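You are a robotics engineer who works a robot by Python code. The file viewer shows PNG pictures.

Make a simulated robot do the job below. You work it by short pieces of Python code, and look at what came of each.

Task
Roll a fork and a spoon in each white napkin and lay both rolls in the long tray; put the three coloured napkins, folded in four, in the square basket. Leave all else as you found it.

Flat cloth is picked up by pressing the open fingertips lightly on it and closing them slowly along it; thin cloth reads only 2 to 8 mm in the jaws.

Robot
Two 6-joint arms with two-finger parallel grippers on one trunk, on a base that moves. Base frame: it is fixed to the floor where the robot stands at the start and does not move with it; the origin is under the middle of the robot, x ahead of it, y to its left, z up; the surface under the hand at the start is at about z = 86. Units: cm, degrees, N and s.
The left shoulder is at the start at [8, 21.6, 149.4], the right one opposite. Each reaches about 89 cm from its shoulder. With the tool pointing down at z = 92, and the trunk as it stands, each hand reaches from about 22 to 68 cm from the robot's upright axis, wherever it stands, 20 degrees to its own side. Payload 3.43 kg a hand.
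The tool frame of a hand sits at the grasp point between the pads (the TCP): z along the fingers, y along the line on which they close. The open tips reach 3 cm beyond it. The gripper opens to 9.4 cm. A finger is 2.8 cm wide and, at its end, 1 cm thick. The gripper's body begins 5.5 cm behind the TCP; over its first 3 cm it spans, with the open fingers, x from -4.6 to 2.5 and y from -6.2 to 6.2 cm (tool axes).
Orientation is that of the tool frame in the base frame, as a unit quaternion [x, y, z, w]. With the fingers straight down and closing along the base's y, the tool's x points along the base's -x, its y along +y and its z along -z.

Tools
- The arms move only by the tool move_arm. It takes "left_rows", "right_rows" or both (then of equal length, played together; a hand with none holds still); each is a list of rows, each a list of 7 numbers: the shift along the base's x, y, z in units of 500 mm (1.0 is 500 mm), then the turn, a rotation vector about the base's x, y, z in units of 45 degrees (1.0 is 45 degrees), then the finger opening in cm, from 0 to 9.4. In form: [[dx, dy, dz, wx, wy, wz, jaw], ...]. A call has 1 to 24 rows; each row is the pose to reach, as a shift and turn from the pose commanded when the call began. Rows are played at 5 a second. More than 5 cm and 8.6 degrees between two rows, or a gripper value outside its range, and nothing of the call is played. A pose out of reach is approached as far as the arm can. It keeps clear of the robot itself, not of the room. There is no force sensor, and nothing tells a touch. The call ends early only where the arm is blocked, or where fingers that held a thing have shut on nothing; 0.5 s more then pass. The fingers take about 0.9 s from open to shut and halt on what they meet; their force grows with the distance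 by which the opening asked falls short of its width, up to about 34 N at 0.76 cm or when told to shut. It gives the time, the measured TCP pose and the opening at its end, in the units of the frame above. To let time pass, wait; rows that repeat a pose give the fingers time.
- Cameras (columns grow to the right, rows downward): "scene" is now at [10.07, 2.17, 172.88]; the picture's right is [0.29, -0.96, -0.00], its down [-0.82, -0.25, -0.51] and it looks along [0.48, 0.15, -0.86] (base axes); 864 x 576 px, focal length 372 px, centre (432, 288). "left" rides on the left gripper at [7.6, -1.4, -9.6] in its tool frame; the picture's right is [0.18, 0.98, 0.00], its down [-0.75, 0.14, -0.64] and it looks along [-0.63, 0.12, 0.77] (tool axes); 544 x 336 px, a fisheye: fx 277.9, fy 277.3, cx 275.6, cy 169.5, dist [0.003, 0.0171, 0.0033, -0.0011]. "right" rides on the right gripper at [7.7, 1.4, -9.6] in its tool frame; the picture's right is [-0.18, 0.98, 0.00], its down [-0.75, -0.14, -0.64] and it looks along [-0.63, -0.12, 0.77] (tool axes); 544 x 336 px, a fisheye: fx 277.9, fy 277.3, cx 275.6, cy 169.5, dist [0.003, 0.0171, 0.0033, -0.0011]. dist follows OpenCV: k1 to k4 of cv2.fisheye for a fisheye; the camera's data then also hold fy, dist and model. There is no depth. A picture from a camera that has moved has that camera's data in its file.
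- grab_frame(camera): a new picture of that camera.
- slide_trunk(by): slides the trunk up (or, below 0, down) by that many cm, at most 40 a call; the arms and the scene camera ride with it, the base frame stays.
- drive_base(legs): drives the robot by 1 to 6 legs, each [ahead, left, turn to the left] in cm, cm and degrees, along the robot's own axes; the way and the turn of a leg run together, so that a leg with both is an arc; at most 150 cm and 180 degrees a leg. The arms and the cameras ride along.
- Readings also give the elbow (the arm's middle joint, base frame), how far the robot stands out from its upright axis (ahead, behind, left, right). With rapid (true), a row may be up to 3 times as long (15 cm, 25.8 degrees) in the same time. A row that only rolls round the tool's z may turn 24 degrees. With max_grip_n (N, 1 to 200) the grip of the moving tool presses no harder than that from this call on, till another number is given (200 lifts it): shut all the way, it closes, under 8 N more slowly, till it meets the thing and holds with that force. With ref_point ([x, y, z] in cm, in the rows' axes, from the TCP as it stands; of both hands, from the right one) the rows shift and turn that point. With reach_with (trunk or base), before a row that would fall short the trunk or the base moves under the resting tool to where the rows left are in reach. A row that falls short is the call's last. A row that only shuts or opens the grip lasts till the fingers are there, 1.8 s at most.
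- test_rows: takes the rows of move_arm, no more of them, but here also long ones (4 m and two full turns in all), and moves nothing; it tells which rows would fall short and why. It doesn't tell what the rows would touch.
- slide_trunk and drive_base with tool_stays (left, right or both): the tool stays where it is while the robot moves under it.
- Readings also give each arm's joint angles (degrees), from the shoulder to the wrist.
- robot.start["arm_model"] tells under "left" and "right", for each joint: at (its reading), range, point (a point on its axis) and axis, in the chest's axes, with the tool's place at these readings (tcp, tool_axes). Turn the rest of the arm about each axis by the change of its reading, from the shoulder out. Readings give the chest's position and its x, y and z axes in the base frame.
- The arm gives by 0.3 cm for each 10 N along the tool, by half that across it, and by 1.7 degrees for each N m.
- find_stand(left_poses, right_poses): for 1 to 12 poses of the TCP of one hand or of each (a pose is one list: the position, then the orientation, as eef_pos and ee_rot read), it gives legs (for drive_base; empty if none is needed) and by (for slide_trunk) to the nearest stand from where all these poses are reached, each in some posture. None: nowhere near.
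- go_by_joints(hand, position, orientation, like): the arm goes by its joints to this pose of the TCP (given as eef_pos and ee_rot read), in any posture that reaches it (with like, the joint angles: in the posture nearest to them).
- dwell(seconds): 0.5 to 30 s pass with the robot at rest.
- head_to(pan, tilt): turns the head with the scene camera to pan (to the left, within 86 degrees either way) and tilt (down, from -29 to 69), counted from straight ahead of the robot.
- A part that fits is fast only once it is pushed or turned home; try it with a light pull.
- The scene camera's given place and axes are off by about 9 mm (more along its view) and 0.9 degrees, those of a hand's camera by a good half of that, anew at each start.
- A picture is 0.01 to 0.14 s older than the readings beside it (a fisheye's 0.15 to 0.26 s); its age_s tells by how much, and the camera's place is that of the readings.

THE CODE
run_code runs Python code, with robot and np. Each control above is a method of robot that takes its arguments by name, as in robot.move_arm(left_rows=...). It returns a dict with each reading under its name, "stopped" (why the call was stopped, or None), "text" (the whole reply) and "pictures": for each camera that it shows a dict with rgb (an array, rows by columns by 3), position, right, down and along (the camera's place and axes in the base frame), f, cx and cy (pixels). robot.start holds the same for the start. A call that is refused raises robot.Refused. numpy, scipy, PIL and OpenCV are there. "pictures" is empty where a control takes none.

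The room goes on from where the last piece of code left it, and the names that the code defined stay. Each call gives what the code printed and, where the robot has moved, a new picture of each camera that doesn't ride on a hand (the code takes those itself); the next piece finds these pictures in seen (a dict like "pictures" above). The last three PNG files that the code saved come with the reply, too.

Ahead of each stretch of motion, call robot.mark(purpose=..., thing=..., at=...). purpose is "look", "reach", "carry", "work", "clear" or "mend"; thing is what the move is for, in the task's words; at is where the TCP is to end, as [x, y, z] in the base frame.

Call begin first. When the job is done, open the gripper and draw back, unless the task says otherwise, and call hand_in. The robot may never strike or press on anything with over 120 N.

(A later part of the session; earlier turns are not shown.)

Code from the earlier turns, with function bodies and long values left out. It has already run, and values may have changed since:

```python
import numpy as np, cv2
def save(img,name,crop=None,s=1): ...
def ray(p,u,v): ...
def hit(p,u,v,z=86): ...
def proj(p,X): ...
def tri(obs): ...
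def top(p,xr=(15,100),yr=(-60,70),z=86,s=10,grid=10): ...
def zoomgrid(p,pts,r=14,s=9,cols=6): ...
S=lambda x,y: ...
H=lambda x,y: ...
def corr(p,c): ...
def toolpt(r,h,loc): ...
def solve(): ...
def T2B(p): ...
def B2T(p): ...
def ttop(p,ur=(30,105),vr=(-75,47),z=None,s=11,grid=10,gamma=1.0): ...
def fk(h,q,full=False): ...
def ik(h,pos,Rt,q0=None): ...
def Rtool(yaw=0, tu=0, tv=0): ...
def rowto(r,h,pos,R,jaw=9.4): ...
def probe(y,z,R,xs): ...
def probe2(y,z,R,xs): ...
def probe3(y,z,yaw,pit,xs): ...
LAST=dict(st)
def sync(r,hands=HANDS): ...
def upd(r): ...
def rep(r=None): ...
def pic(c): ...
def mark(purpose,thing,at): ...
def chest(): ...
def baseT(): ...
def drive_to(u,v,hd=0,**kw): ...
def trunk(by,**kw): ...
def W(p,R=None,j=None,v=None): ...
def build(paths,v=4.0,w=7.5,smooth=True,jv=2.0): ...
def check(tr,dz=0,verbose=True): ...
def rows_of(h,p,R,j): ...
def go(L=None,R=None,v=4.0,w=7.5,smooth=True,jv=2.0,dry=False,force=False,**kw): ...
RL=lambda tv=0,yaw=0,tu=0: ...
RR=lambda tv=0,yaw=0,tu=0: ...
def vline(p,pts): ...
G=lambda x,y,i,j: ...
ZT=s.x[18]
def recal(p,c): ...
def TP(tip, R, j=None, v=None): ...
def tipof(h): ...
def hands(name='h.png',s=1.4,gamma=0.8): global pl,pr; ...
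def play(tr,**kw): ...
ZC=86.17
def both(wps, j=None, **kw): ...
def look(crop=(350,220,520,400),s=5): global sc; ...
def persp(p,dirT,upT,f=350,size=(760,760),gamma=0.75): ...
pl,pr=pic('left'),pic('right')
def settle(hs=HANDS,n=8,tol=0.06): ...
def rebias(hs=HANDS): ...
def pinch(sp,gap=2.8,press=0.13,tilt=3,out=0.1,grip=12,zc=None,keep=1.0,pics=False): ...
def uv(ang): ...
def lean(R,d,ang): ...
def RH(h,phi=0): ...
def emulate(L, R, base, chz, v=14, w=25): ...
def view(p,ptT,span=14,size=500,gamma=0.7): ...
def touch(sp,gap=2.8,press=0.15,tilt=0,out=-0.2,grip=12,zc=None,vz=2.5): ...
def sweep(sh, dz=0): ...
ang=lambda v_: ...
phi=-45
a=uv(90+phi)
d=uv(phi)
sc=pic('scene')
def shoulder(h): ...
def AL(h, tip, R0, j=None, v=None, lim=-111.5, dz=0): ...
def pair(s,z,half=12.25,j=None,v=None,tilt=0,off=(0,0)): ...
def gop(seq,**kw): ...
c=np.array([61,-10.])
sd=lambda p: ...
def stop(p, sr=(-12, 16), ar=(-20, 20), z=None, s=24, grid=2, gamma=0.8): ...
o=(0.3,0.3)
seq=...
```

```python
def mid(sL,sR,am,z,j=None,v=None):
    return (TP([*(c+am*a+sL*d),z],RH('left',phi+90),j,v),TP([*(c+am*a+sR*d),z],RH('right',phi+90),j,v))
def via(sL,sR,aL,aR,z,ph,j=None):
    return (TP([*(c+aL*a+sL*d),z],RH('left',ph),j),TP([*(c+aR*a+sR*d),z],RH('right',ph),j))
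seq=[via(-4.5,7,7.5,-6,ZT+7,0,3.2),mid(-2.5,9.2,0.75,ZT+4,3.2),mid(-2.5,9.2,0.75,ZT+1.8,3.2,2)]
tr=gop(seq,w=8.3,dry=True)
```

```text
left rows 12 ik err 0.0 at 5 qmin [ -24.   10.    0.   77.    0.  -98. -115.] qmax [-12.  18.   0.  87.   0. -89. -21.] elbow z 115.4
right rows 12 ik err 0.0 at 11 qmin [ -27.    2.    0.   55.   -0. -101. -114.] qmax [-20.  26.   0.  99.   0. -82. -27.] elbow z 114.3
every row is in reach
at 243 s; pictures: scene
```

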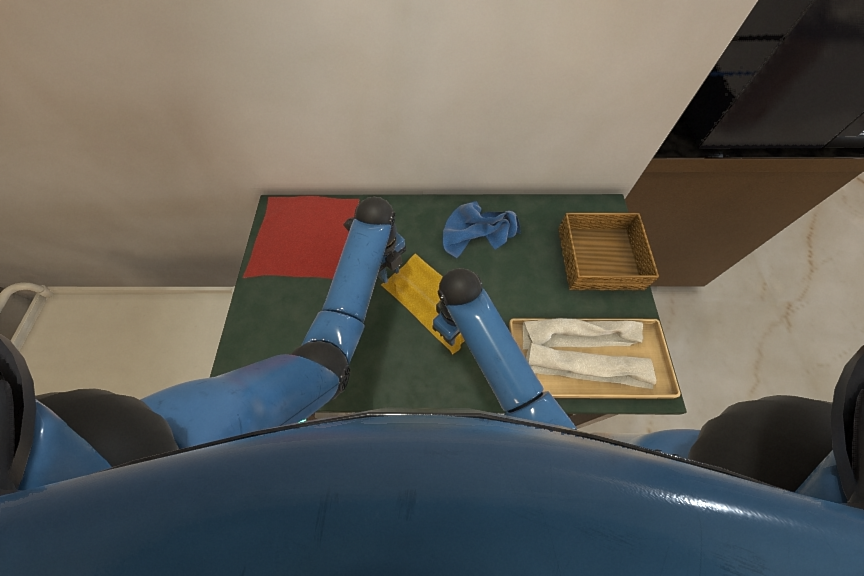

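```python
mark('reach','yellow napkin',[60,-7.7,ZT+3.4])
gop(seq+[mid(-2.5,9.2,0.75,ZC-0.05,3.2,0.8)],w=8.3,max_grip_n=12);rep();hands('h0.png')
mark('work','yellow napkin',[60,-7.7,ZT+3.4])
go([W(None,None,0)],[W(None,None,0)],jv=10)
if max(LAST['left_opening'],LAST['right_opening'])>0.8: settle()
rep();look((340,170,640,420),4)
```

```text
left pos [59.75 -7.83 89.19] err [-0.02 -0.13  0.07] rot err [0.2 0.  0.1] jaw 3.06 q [-23.9, 11.5, 0.0, 74.5, -0.1, -86.1, -20.7] elbow z 115.6
right pos [ 68.04 -16.1   89.22] err [ 0.   -0.12  0.1 ] rot err [-0.2 -0.   0.1] jaw 3.12 q [-20.9, 27.4, 0.0, 50.7, -0.2, -78.1, -114.5] elbow z 119.9
t 246.1 base [ 13.1 -12.1] -0.1 chest [ 13.1 -12.1 150.4] stopped None
left pos [59.74 -7.86 89.19] err [-0.02 -0.15  0.07] rot err [-0.2  0.1  0.1] jaw 0.21 q [-23.8, 11.5, 0.0, 74.6, 0.2, -86.0, -20.8] elbow z 115.6
right pos [ 68.03 -16.07  89.21] err [-0.   -0.1   0.09] rot err [ 0.3 -0.2  0.2] jaw 0.21 q [-20.7, 27.1, 0.0, 51.2, 0.2, -78.0, -114.8] elbow z 119.8
t 248.2 base [ 13.1 -12. ] -0.1 chest [ 13.1 -12.1 150.4] stopped None
at 248 s; pictures: scene, h0.png, h.png, s.png
```

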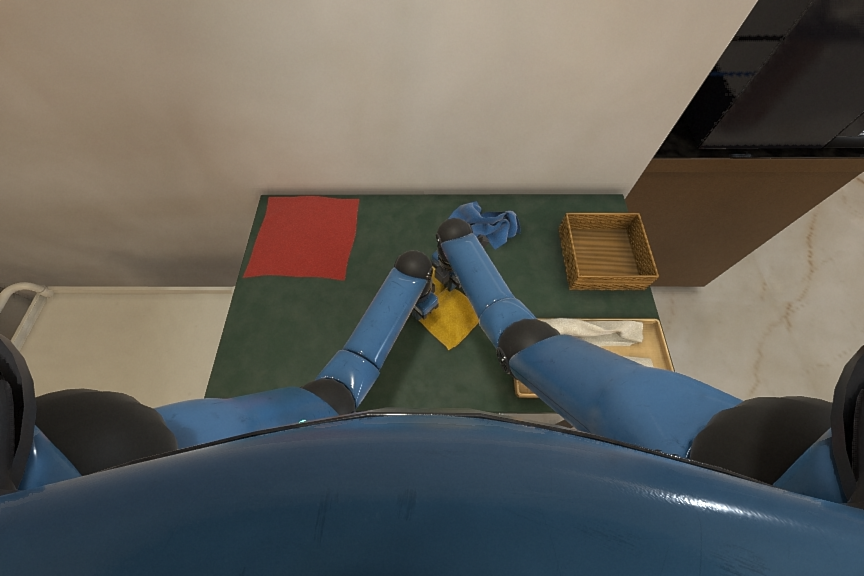

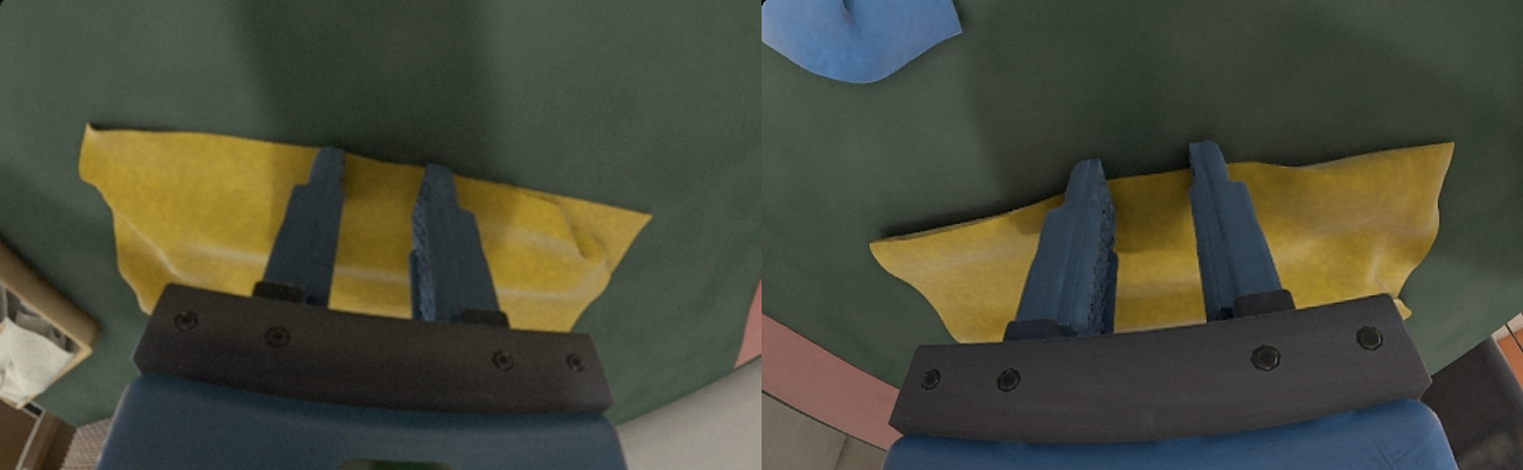

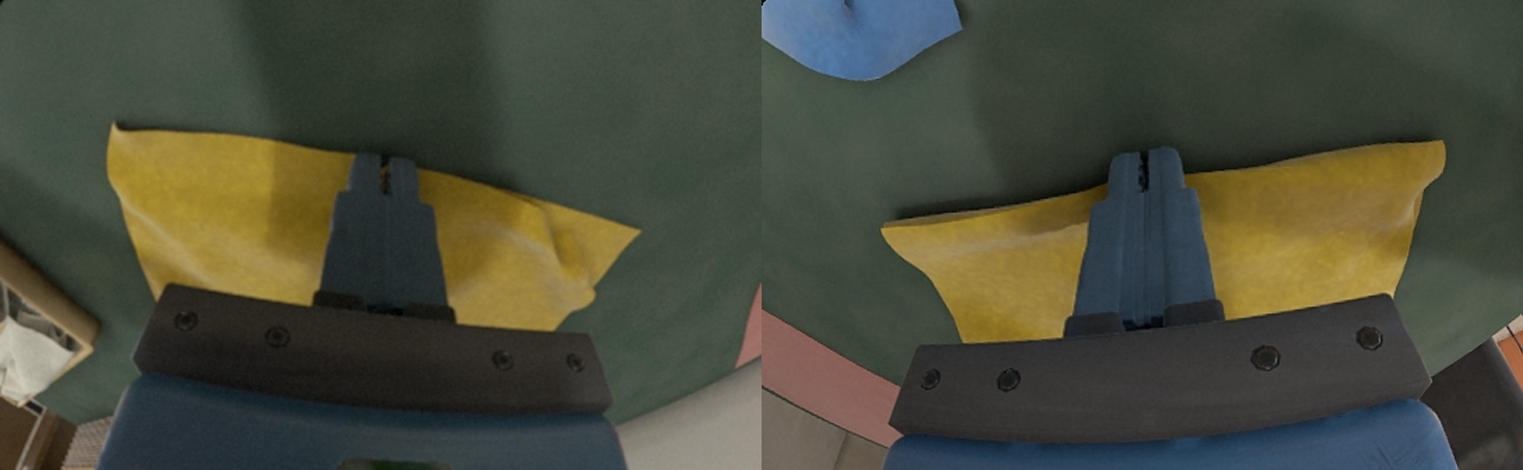

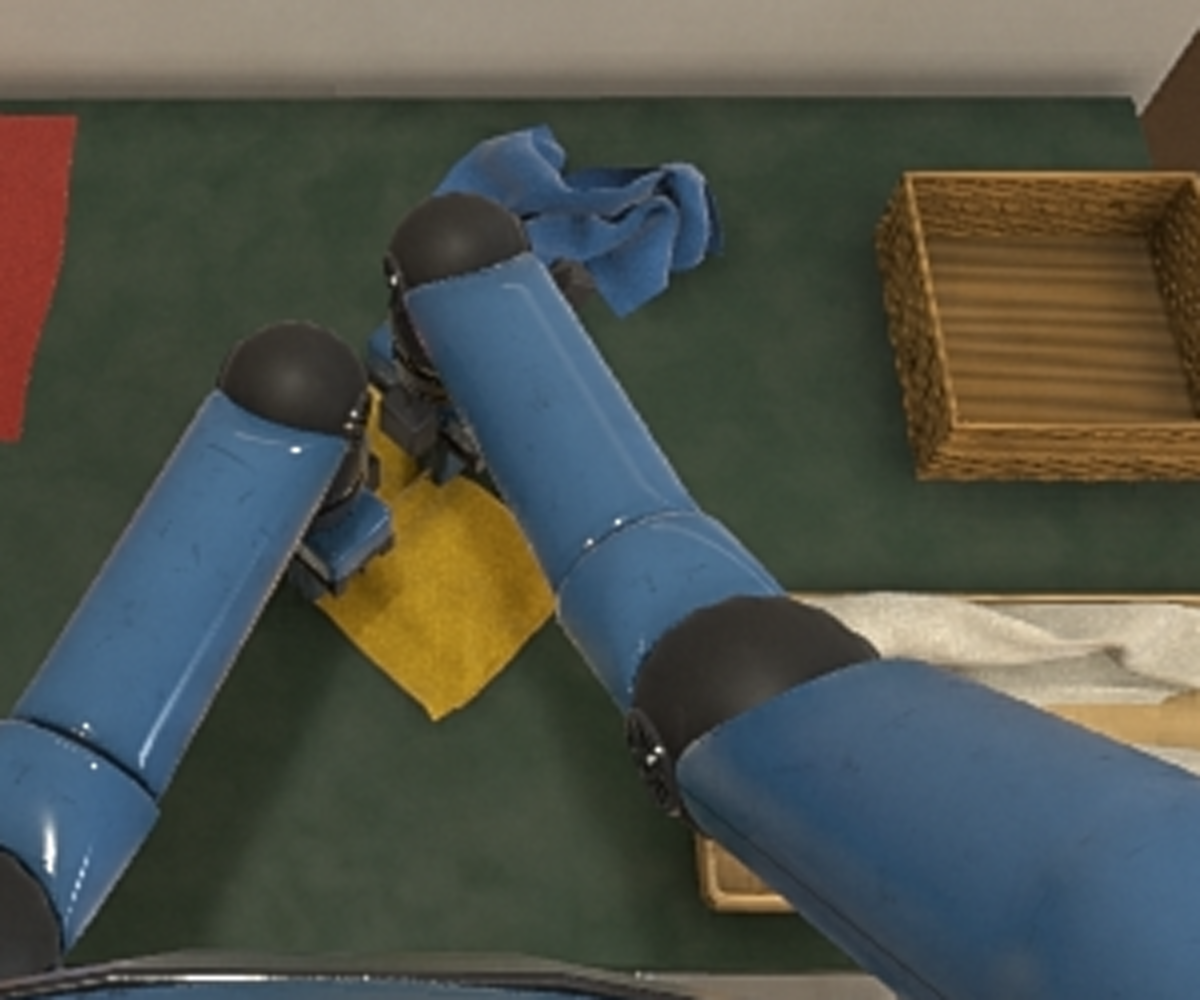

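```python
mark('carry','yellow napkin',[60,-7.7,ZT+10])
gop([mid(-2.45,9.15,0.75,ZT+7,None,1.8)]);rep();look((340,170,640,420),4)
```

```text
left pos [59.82 -7.87 95.91] err [ 0.02 -0.13  0.01] rot err [-0.2  0.1  0.1] jaw 0.21 q [-23.8, 10.7, 0.0, 87.8, 0.2, -98.5, -20.8] elbow z 115.4
right pos [ 67.97 -16.13  95.86] err [-0.03 -0.19 -0.04] rot err [ 0.2 -0.1  0.2] jaw 0.21 q [-20.8, 24.1, 0.0, 68.3, 0.1, -92.1, -114.7] elbow z 118.8
t 249.4 base [ 13.1 -12.1] -0.1 chest [ 13.2 -12.1 150.4] stopped None
at 250 s; pictures: scene, h.png, s.png
```

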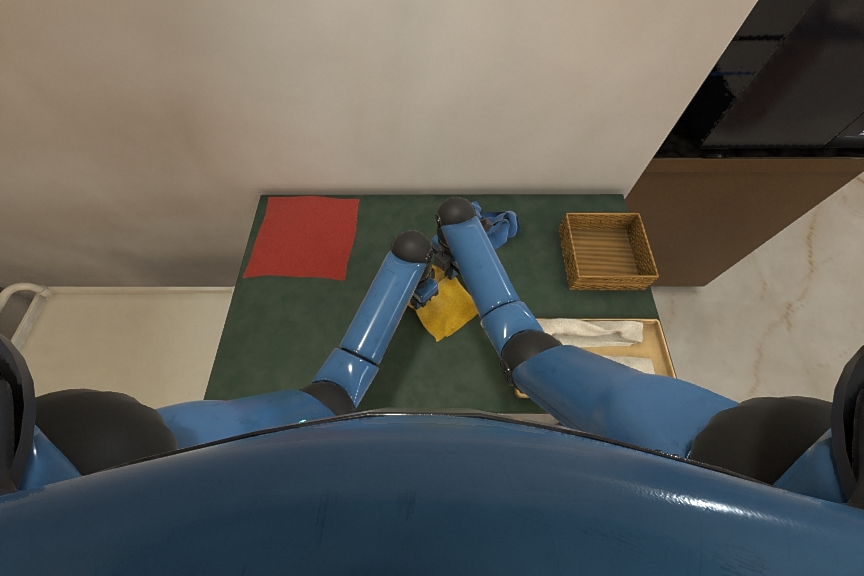

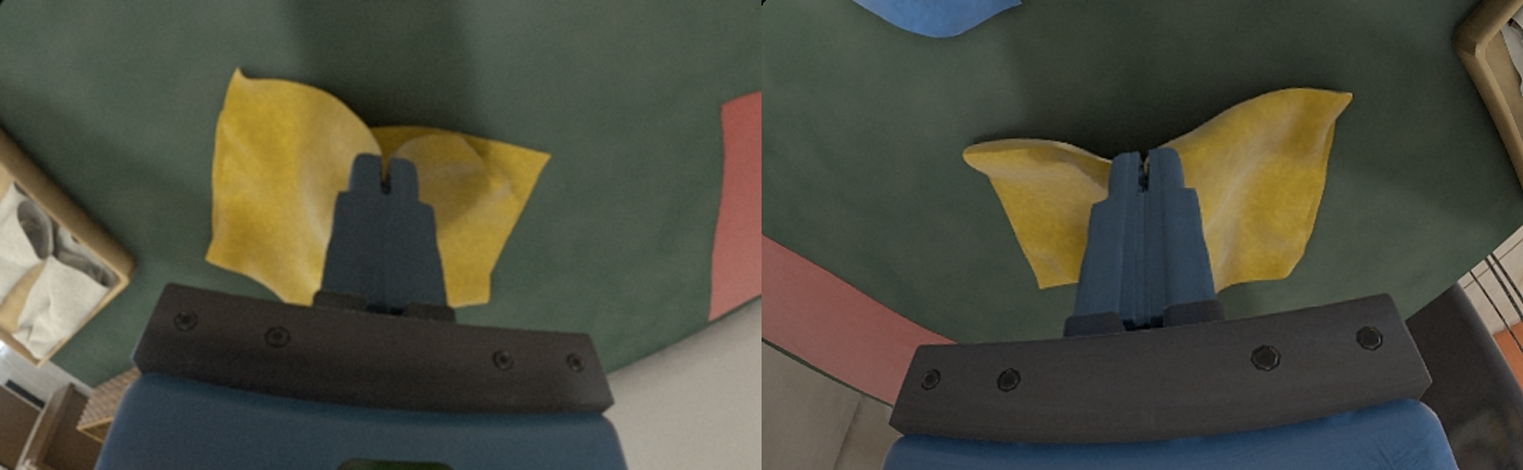

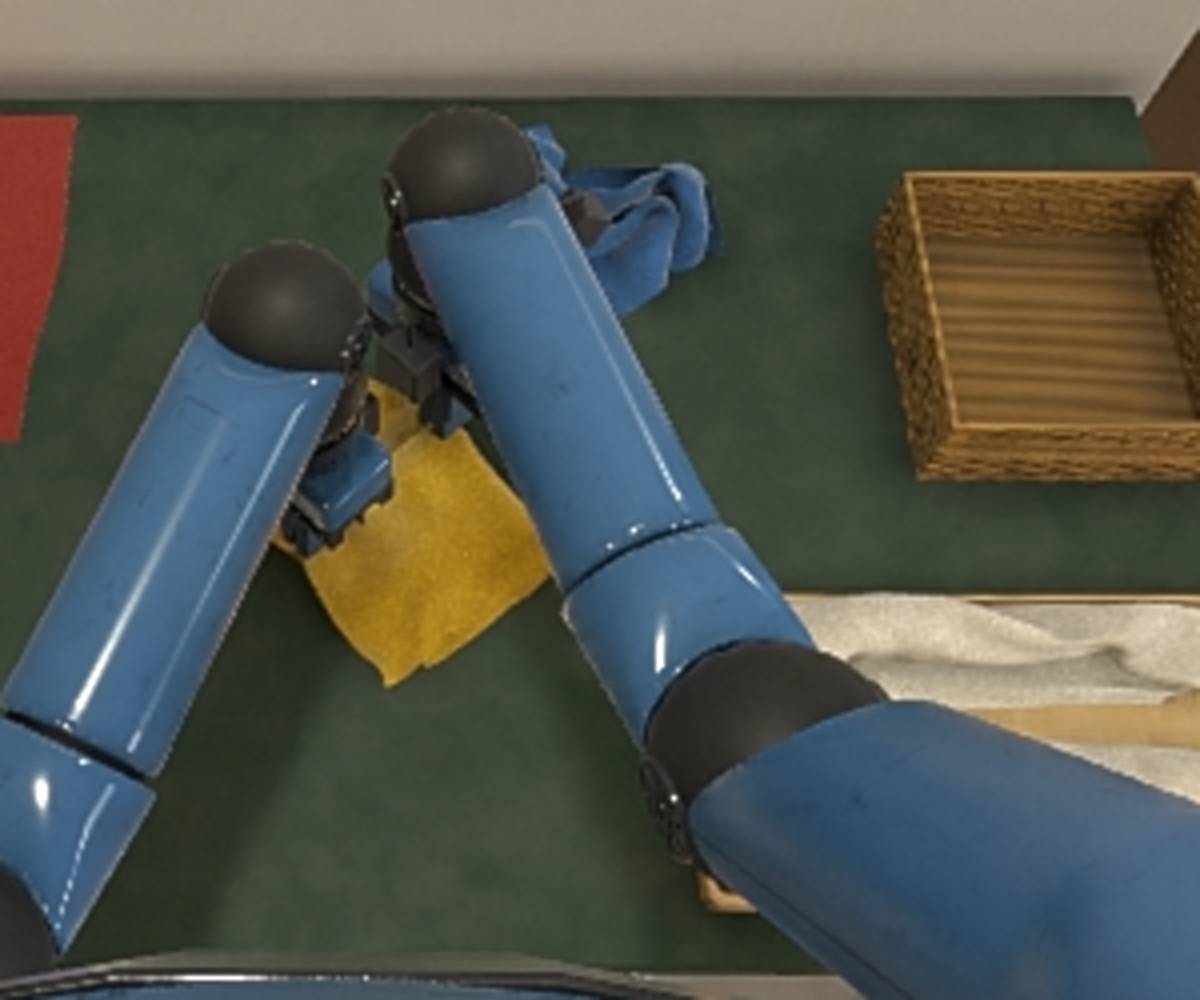

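```python
rep()
look((150,60,700,480),2)
hands('h')
import inspect
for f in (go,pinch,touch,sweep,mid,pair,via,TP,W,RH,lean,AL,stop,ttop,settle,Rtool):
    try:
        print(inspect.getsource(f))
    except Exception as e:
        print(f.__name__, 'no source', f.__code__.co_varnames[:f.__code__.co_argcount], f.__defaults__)
```

```text
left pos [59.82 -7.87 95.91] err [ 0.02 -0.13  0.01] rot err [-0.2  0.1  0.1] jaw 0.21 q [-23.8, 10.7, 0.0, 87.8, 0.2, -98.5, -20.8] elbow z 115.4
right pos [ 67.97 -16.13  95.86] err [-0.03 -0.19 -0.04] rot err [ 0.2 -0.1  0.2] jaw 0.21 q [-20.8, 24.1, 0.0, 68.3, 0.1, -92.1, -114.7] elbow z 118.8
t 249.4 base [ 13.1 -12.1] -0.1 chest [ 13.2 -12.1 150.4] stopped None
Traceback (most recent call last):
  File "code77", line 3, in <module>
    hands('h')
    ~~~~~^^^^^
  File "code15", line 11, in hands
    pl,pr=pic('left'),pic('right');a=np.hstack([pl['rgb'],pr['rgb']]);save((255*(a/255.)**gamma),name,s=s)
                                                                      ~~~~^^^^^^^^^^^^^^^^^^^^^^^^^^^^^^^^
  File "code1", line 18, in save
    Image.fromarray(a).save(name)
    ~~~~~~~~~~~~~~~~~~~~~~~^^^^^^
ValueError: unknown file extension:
at 250 s; pictures: h.png, s.png
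```

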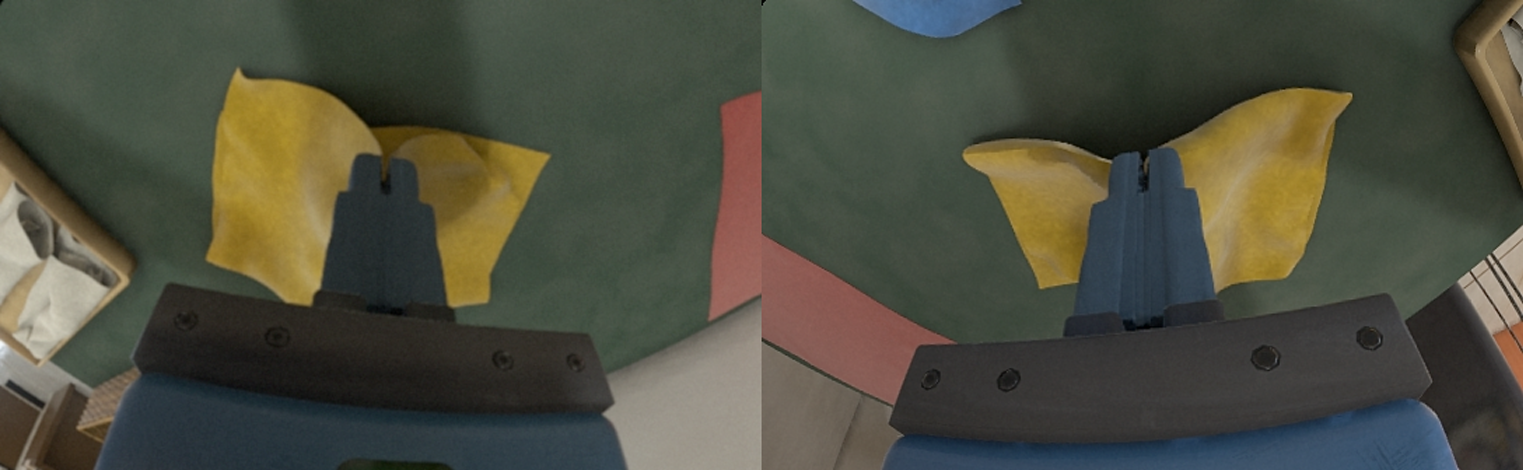

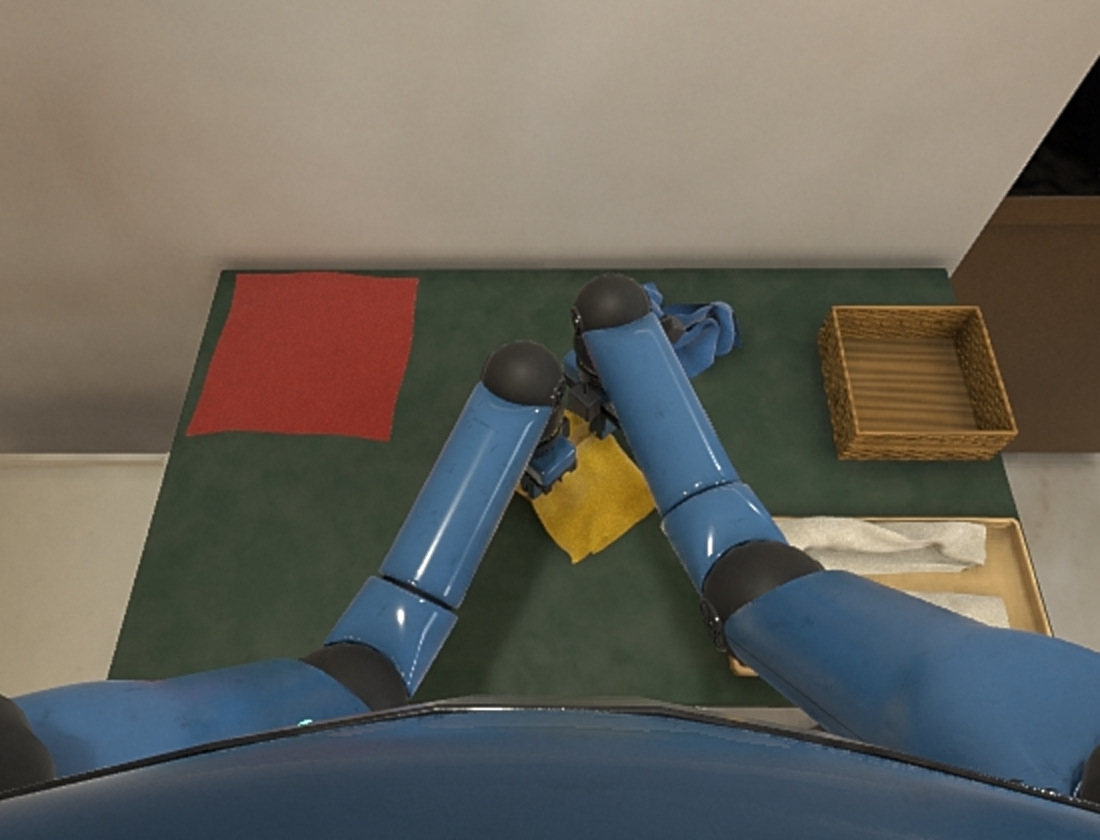

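```python
import inspect
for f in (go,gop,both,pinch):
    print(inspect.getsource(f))
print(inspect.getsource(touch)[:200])
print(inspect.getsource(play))
print(tipof('left'),tipof('right'))
save(np.hstack([stop(pl,(-12,16),(-18,18),s=20),stop(pr,(-12,16),(-18,18),s=20)]),'t.png')
save(np.hstack([view(pl,tipof('left'),span=20,size=750),view(pr,tipof('right'),span=20,size=750)]),'v.png')
```

```text
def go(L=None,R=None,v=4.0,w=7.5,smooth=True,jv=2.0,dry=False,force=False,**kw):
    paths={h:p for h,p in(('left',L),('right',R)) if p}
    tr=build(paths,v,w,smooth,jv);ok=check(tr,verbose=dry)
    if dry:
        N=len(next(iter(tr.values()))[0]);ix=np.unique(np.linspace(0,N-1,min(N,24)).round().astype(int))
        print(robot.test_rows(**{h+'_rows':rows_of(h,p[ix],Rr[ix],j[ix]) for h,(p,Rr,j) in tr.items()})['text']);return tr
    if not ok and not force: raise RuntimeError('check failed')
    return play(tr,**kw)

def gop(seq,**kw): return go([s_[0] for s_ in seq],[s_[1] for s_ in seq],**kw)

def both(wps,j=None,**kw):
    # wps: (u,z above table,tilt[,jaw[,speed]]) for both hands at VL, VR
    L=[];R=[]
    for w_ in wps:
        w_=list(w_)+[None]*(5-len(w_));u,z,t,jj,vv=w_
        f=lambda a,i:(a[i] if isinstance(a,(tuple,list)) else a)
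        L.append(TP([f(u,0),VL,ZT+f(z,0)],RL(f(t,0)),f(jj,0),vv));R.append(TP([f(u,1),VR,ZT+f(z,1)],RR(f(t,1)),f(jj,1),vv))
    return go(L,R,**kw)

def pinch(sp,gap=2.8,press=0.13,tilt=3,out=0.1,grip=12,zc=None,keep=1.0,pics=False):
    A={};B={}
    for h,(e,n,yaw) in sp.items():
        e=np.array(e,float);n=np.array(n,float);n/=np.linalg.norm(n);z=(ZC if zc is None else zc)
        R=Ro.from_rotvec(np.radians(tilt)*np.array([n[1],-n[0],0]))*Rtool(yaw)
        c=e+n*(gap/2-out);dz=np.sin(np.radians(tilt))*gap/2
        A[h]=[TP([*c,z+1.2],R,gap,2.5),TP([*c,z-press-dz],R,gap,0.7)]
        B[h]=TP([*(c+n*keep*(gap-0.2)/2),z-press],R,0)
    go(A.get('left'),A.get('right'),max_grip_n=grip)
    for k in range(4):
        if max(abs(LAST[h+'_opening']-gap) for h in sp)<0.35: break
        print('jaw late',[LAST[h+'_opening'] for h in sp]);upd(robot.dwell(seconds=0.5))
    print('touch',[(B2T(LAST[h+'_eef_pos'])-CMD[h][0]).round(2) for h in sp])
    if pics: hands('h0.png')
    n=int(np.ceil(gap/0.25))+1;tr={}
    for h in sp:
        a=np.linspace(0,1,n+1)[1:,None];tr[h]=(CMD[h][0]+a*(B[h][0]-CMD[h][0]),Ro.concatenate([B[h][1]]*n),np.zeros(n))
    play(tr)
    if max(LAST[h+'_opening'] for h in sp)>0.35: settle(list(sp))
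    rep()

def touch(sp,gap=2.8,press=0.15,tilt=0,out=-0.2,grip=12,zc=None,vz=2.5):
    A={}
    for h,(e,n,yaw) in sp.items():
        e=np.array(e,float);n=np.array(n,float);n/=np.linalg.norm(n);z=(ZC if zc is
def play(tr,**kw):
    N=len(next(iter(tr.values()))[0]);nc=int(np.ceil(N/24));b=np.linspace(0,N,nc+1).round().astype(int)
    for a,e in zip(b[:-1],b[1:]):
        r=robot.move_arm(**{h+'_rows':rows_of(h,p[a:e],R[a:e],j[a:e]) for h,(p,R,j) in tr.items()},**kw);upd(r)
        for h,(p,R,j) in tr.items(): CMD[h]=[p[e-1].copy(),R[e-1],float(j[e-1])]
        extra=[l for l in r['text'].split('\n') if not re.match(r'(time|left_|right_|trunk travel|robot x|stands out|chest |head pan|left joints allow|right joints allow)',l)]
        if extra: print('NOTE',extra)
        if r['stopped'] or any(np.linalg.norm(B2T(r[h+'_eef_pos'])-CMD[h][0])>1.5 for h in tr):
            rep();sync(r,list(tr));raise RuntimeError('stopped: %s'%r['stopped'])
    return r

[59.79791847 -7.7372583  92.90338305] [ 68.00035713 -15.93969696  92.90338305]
at 250 s; pictures: t.png, v.png
```

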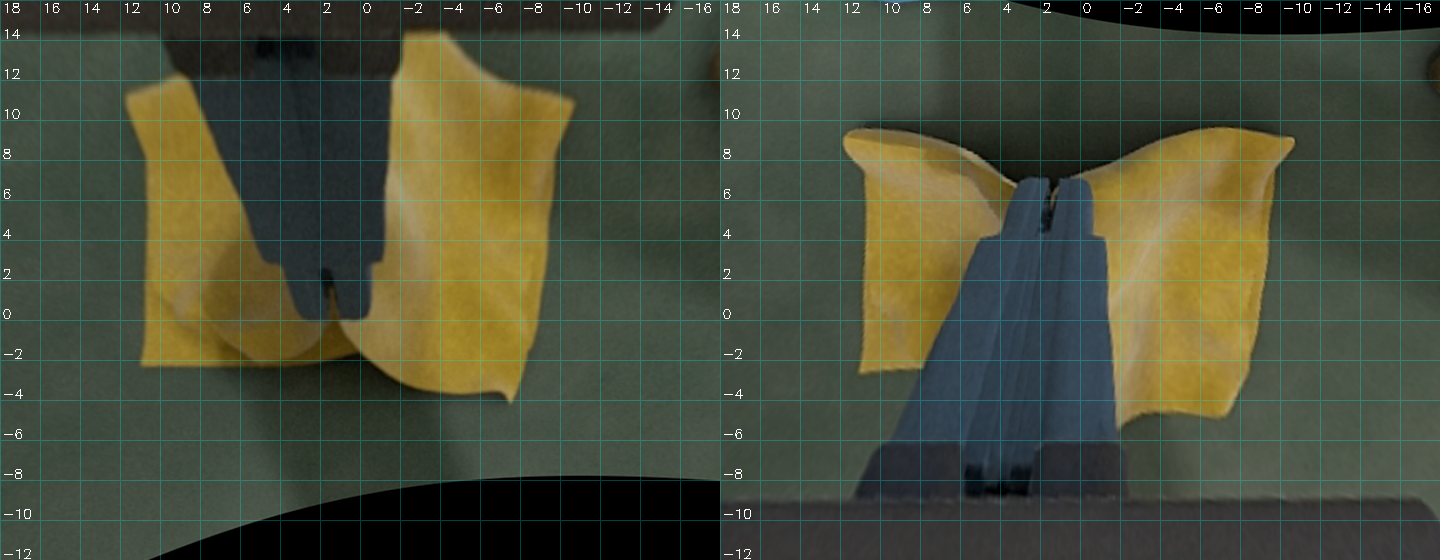

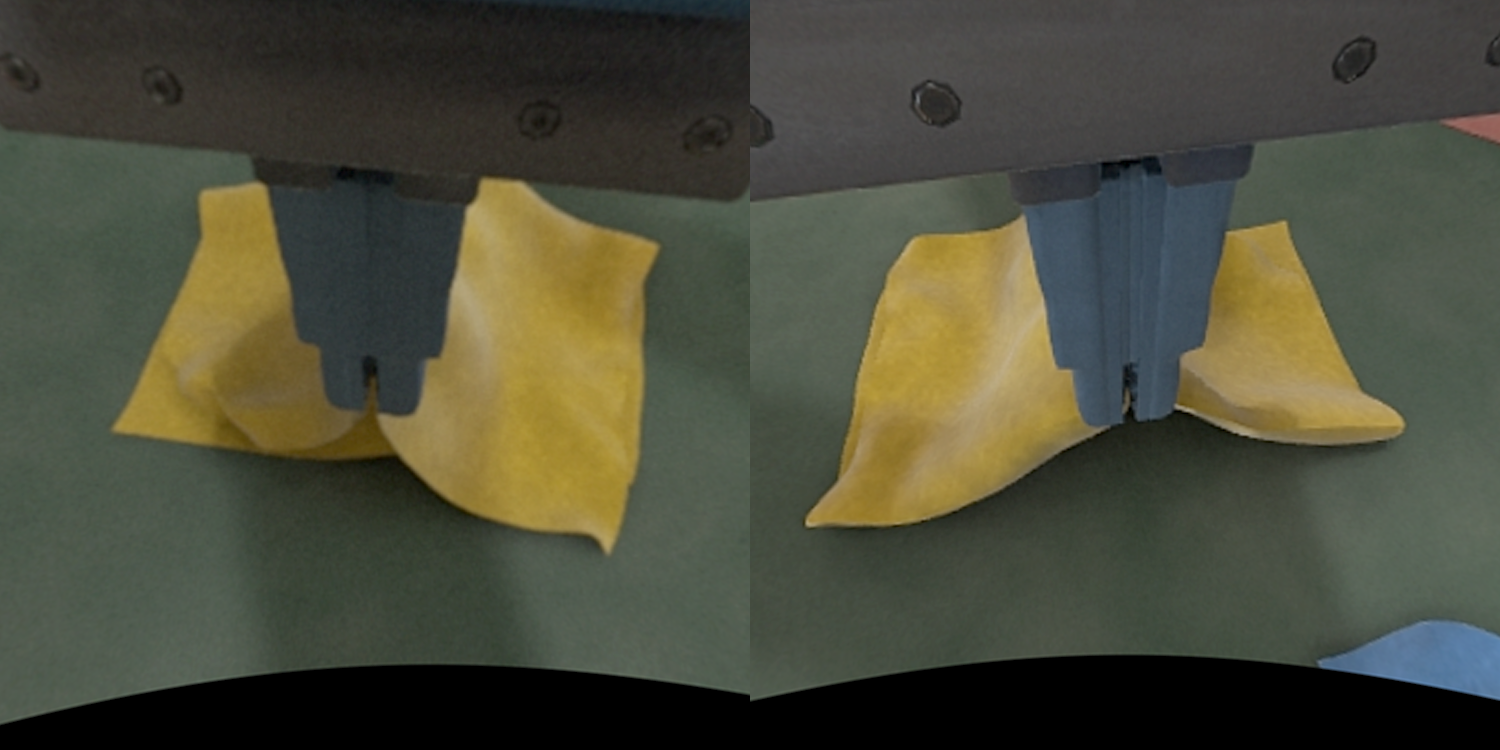

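```python
mark('mend','yellow napkin',[*(c+10*a+8.5*d),ZT+8.5])
seq=[mid(-2.2,9.15,0.75,ZT+3.0,None,3),mid(-2.2,9.15,0.75,ZT+2.6,2.7,1)]
gop(seq,max_grip_n=200)
rep()
seq=[mid(-2.4,9.3,0.75,ZT+7.5,2.7),via(0.3,11.7,6.4,-4.9,ZT+8,0,2.7),via(8.5,8.5,10,-8.5,ZT+5.5,phi,2.7)]
gop(seq)
rep()
look((300,180,560,380),4)
save(np.hstack([stop(pl,(-8,16),(-16,18),s=22),stop(pr,(-8,16),(-16,18),s=22)]),'t.png')
```

```text
left pos [60.01 -8.05 91.51] err [ 0.03 -0.14  0.01] rot err [-0.1  0.3  0.1] jaw 2.7 q [-23.9, 11.5, 0.0, 78.7, 0.2, -90.5, -20.7] elbow z 115.6
right pos [ 68.06 -16.1   91.46] err [ 0.06 -0.16 -0.04] rot err [0.2 0.  0.2] jaw 2.7 q [-20.8, 25.8, 0.0, 57.5, 0.1, -83.3, -114.8] elbow z 119.4
t 250.5 base [ 13.1 -12.1] -0.1 chest [ 13.1 -12.1 150.4] stopped None
left pos [74.14 -9.12 94.4 ] err [ 0.06 -0.18 -0.  ] rot err [ 0.2  0.3 -0.2] jaw 2.7 q [-19.0, 38.8, 0.0, 40.6, -0.1, -79.6, -115.9] elbow z 124.4
right pos [ 60.99 -22.13  94.32] err [-0.01 -0.11 -0.08] rot err [-0.1 -0.  -0.1] jaw 2.7 q [-16.5, 9.4, 0.0, 86.6, -0.1, -95.9, -28.6] elbow z 115.2
t 253.8 base [ 13.1 -12.1] -0.1 chest [ 13.2 -12.1 150.4] stopped None
at 254 s; pictures: scene, h.png, s.png, t.png
```

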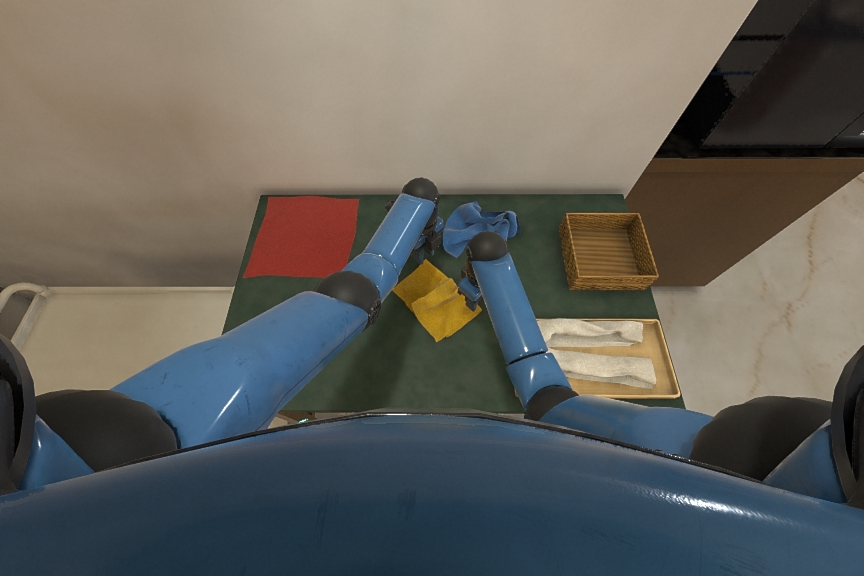

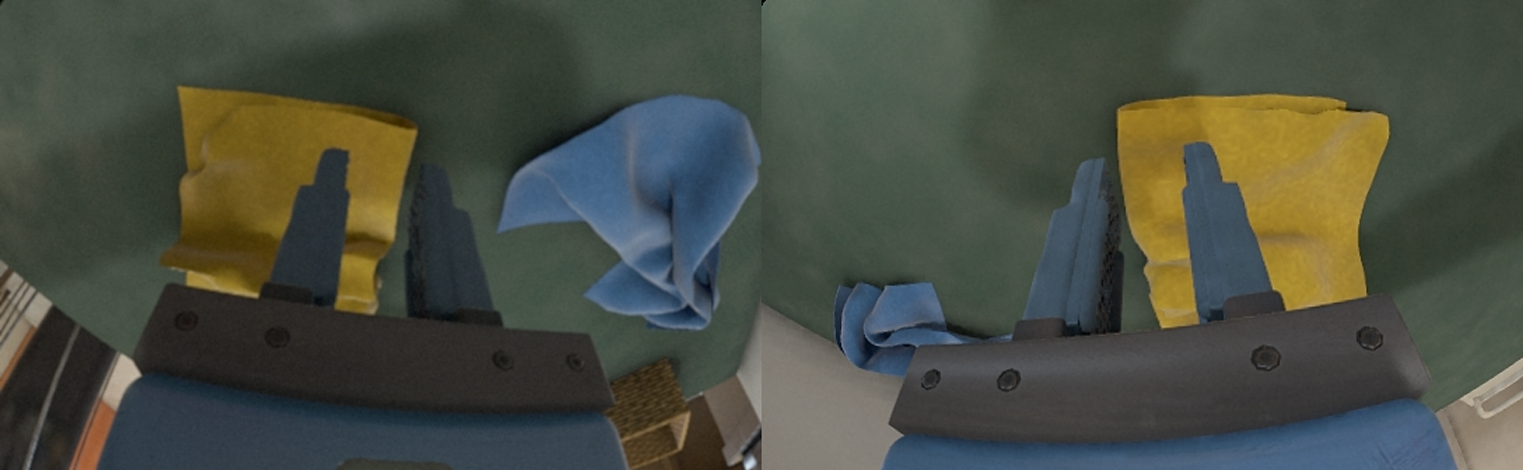

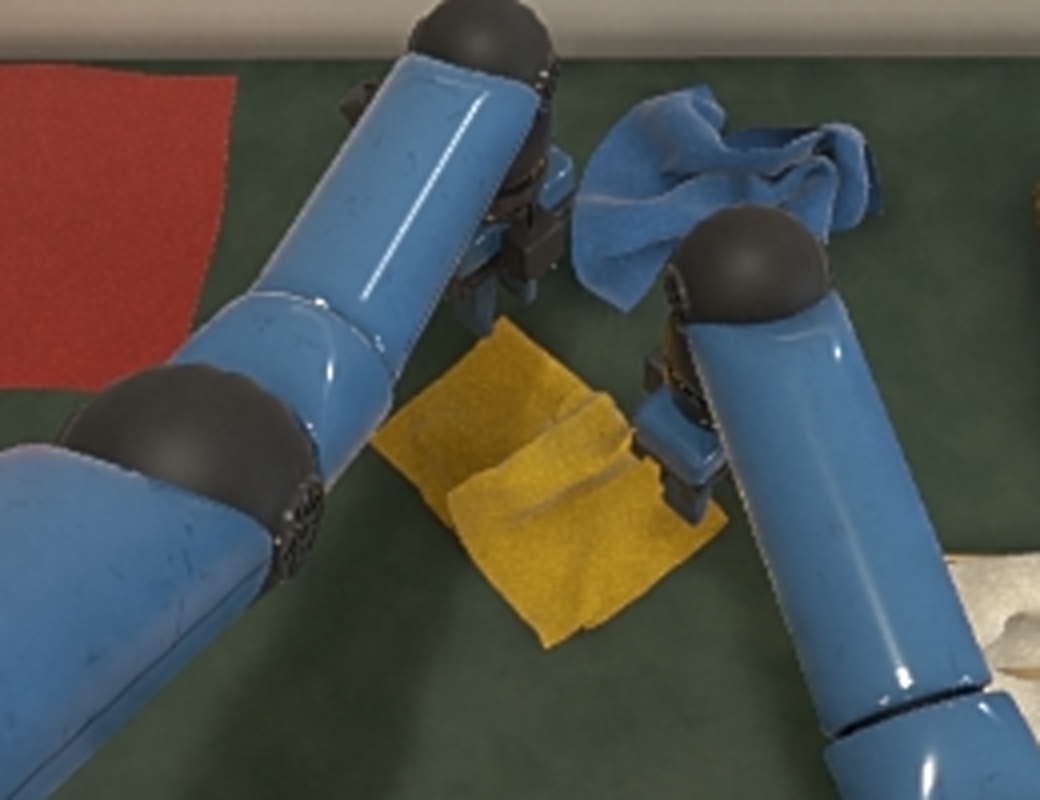

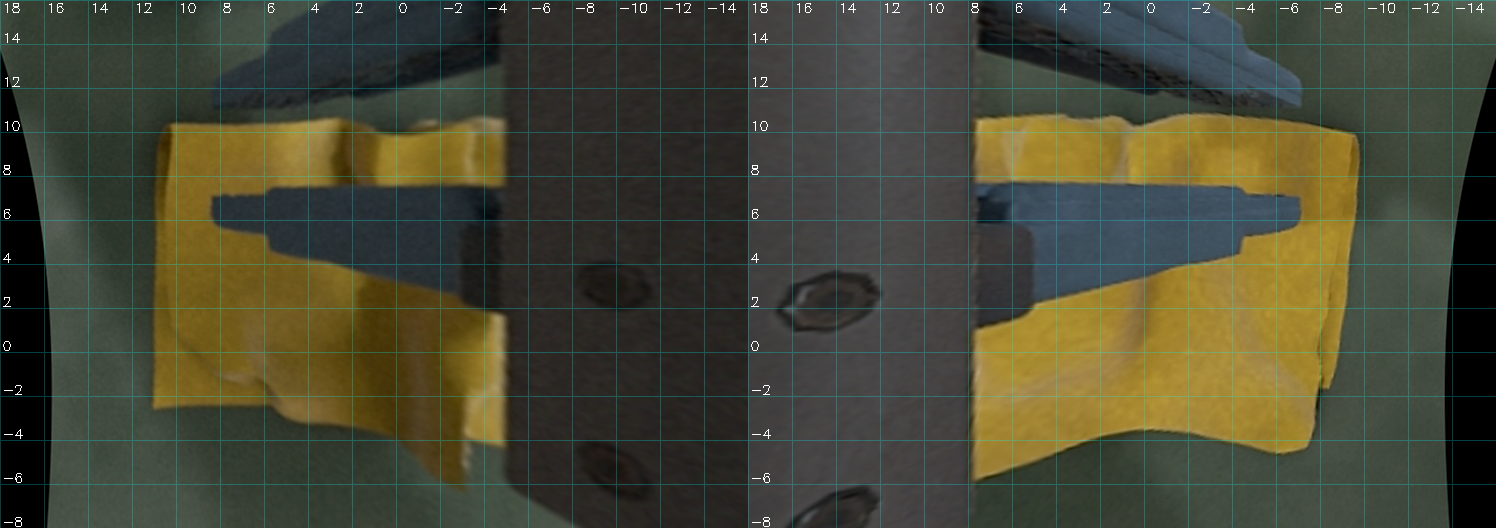

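```python
save(np.hstack([stop(pl,(-6,12),(4,14),s=50,grid=1,gamma=0.7),stop(pr,(-6,12),(-13,-3),s=50,grid=1,gamma=0.7)]),'t.png')
save(stop(sc,(-8,14),(-14,16),s=30,grid=2),'t2.png')
```

```text
at 254 s; pictures: t.png, t2.png
```

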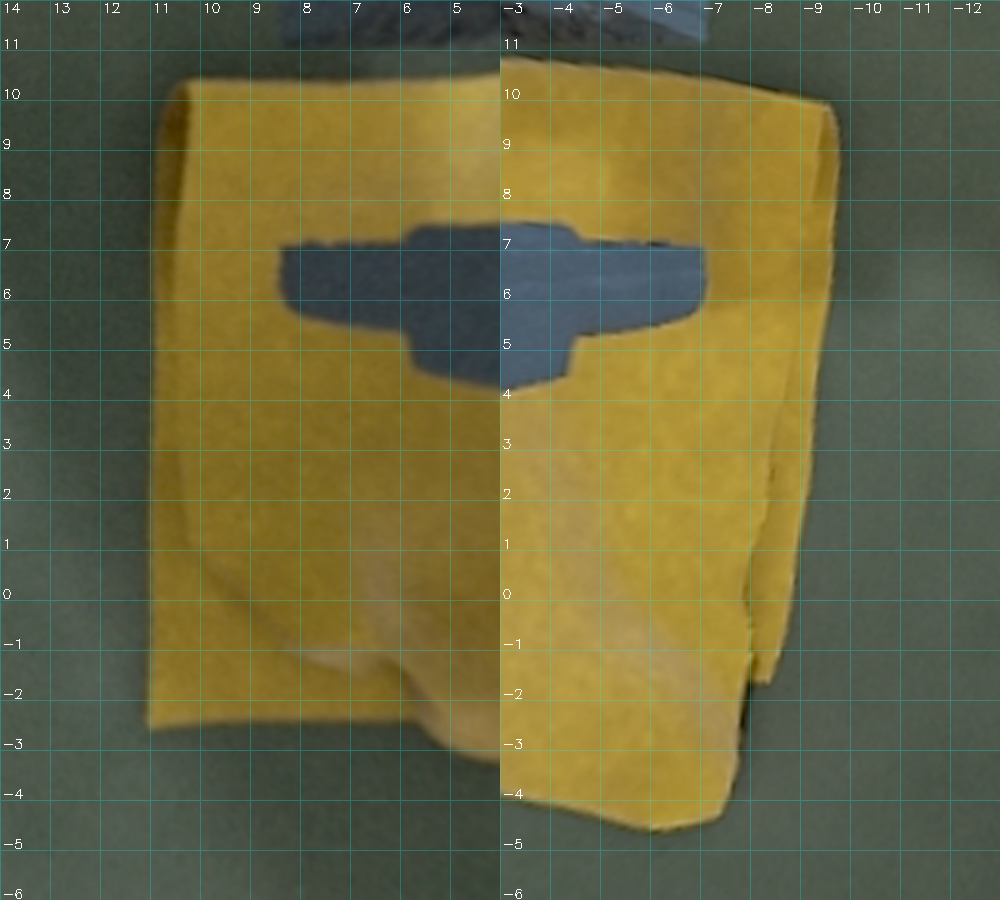

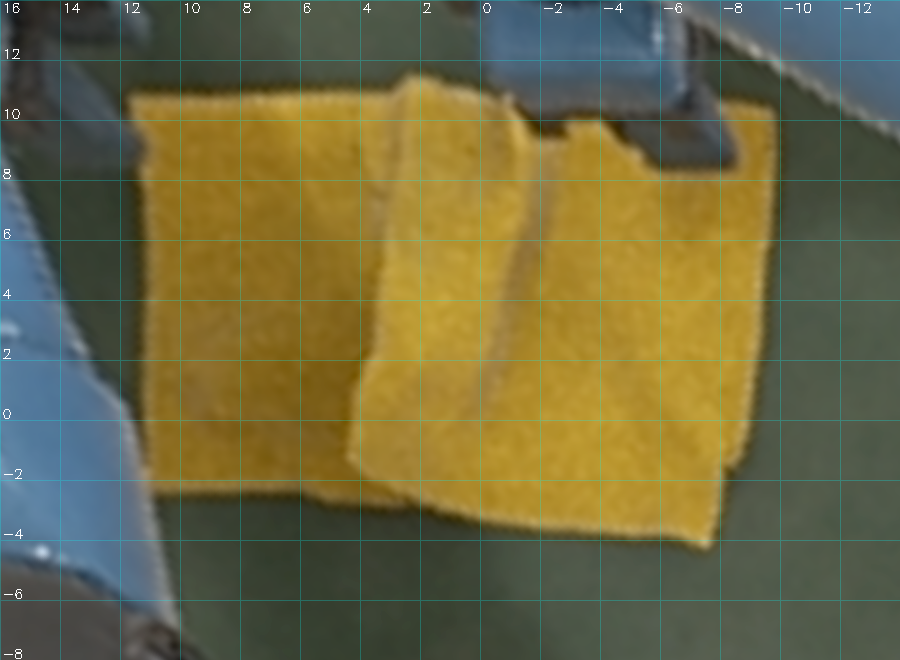

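```python
nR=uv(-53+180)
eL=c+8.8*a+10.7*d; eR=c-7.6*a+10.2*d+0.8*nR
print(eL,eR,nR,-d)
go([TP([*(eL-0.4*d),ZC-0.15],RH('left',phi),2.5)],[TP([*(eR+1.25*nR),ZC-0.15],RH('right',-53),2.5)],dry=True);
```

```text
[ 74.78858223 -11.34350288] [ 62.35702561 -21.9475923 ] [-0.60181502  0.79863551] [-0.70710678  0.70710678]
left rows 2 ik err 1.37 at 1 qmin [ -21.   46.    0.   12.    0.  -68. -115.] qmax [ -20.   48.    0.   22.    0.  -58. -114.] elbow z 127.7
right rows 2 ik err 0.0 at 1 qmin [-18.  11.   0.  73.  -0. -91. -24.] qmax [-17.  12.   0.  80.  -0. -86. -20.] elbow z 115.4
left hand would fall short: row 2 (row 2: the arm is stretched; short by 2.6 cm and 0.0 degrees; the last pose is in reach with the trunk moved by -15.0 cm; with reach_with the robot looks for a place from which the rows are in reach)
at 254 s; pictures: scene
```

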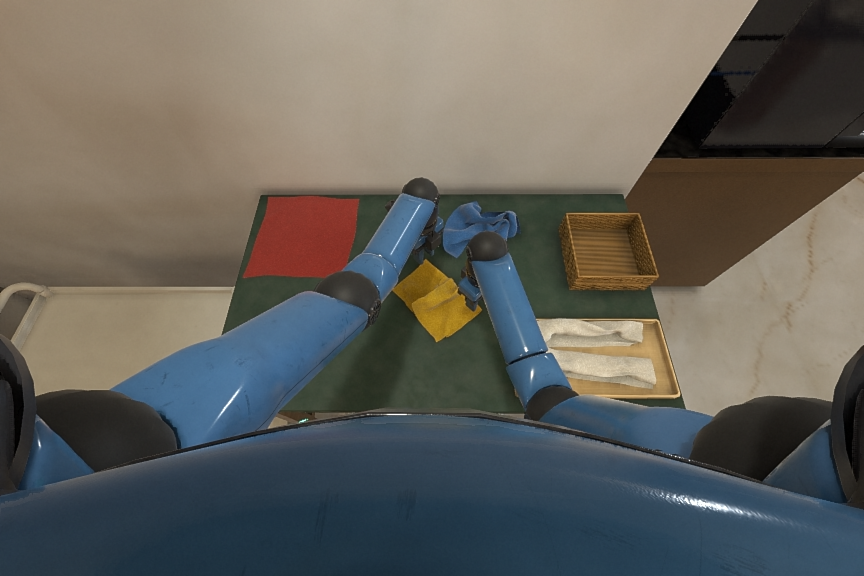

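```python
mark('mend','yellow napkin',[*(eL-0.4*d),ZC+3])
trunk(-6,tool_stays='both')
touch({'left':(eL,-d,-90+phi),'right':(eR,nR,90-53)},gap=2.5,press=0.13,tilt=0,out=0)
hands('h0.png')
sweep({'left':0.85*d,'right':0*d})
hands()
```

```text
touch [array([-0.08, -0.02,  0.13]), array([ 0.03, -0.  ,  0.18])]
[0.21, 1.02] 
left pos [ 74.47 -11.04  89.18] err [-0.03  0.02  0.14] rot err [ 0.2  0.1 -0.1] jaw 0.21 q [-20.8, 41.5, 0.0, 36.8, -0.1, -78.4, -114.0] elbow z 119.7
right pos [ 61.65 -20.96  89.23] err [ 0.04 -0.01  0.19] rot err [ 0.  -0.2  0.2] jaw 1.02 q [-17.7, 11.1, 0.0, 85.9, 0.0, -96.8, -19.8] elbow z 109.6
t 261.2 base [ 13.1 -12.1] -0.1 chest [ 13.  -12.1 144.4] stopped None
at 261 s; pictures: scene, h0.png, h.png
```

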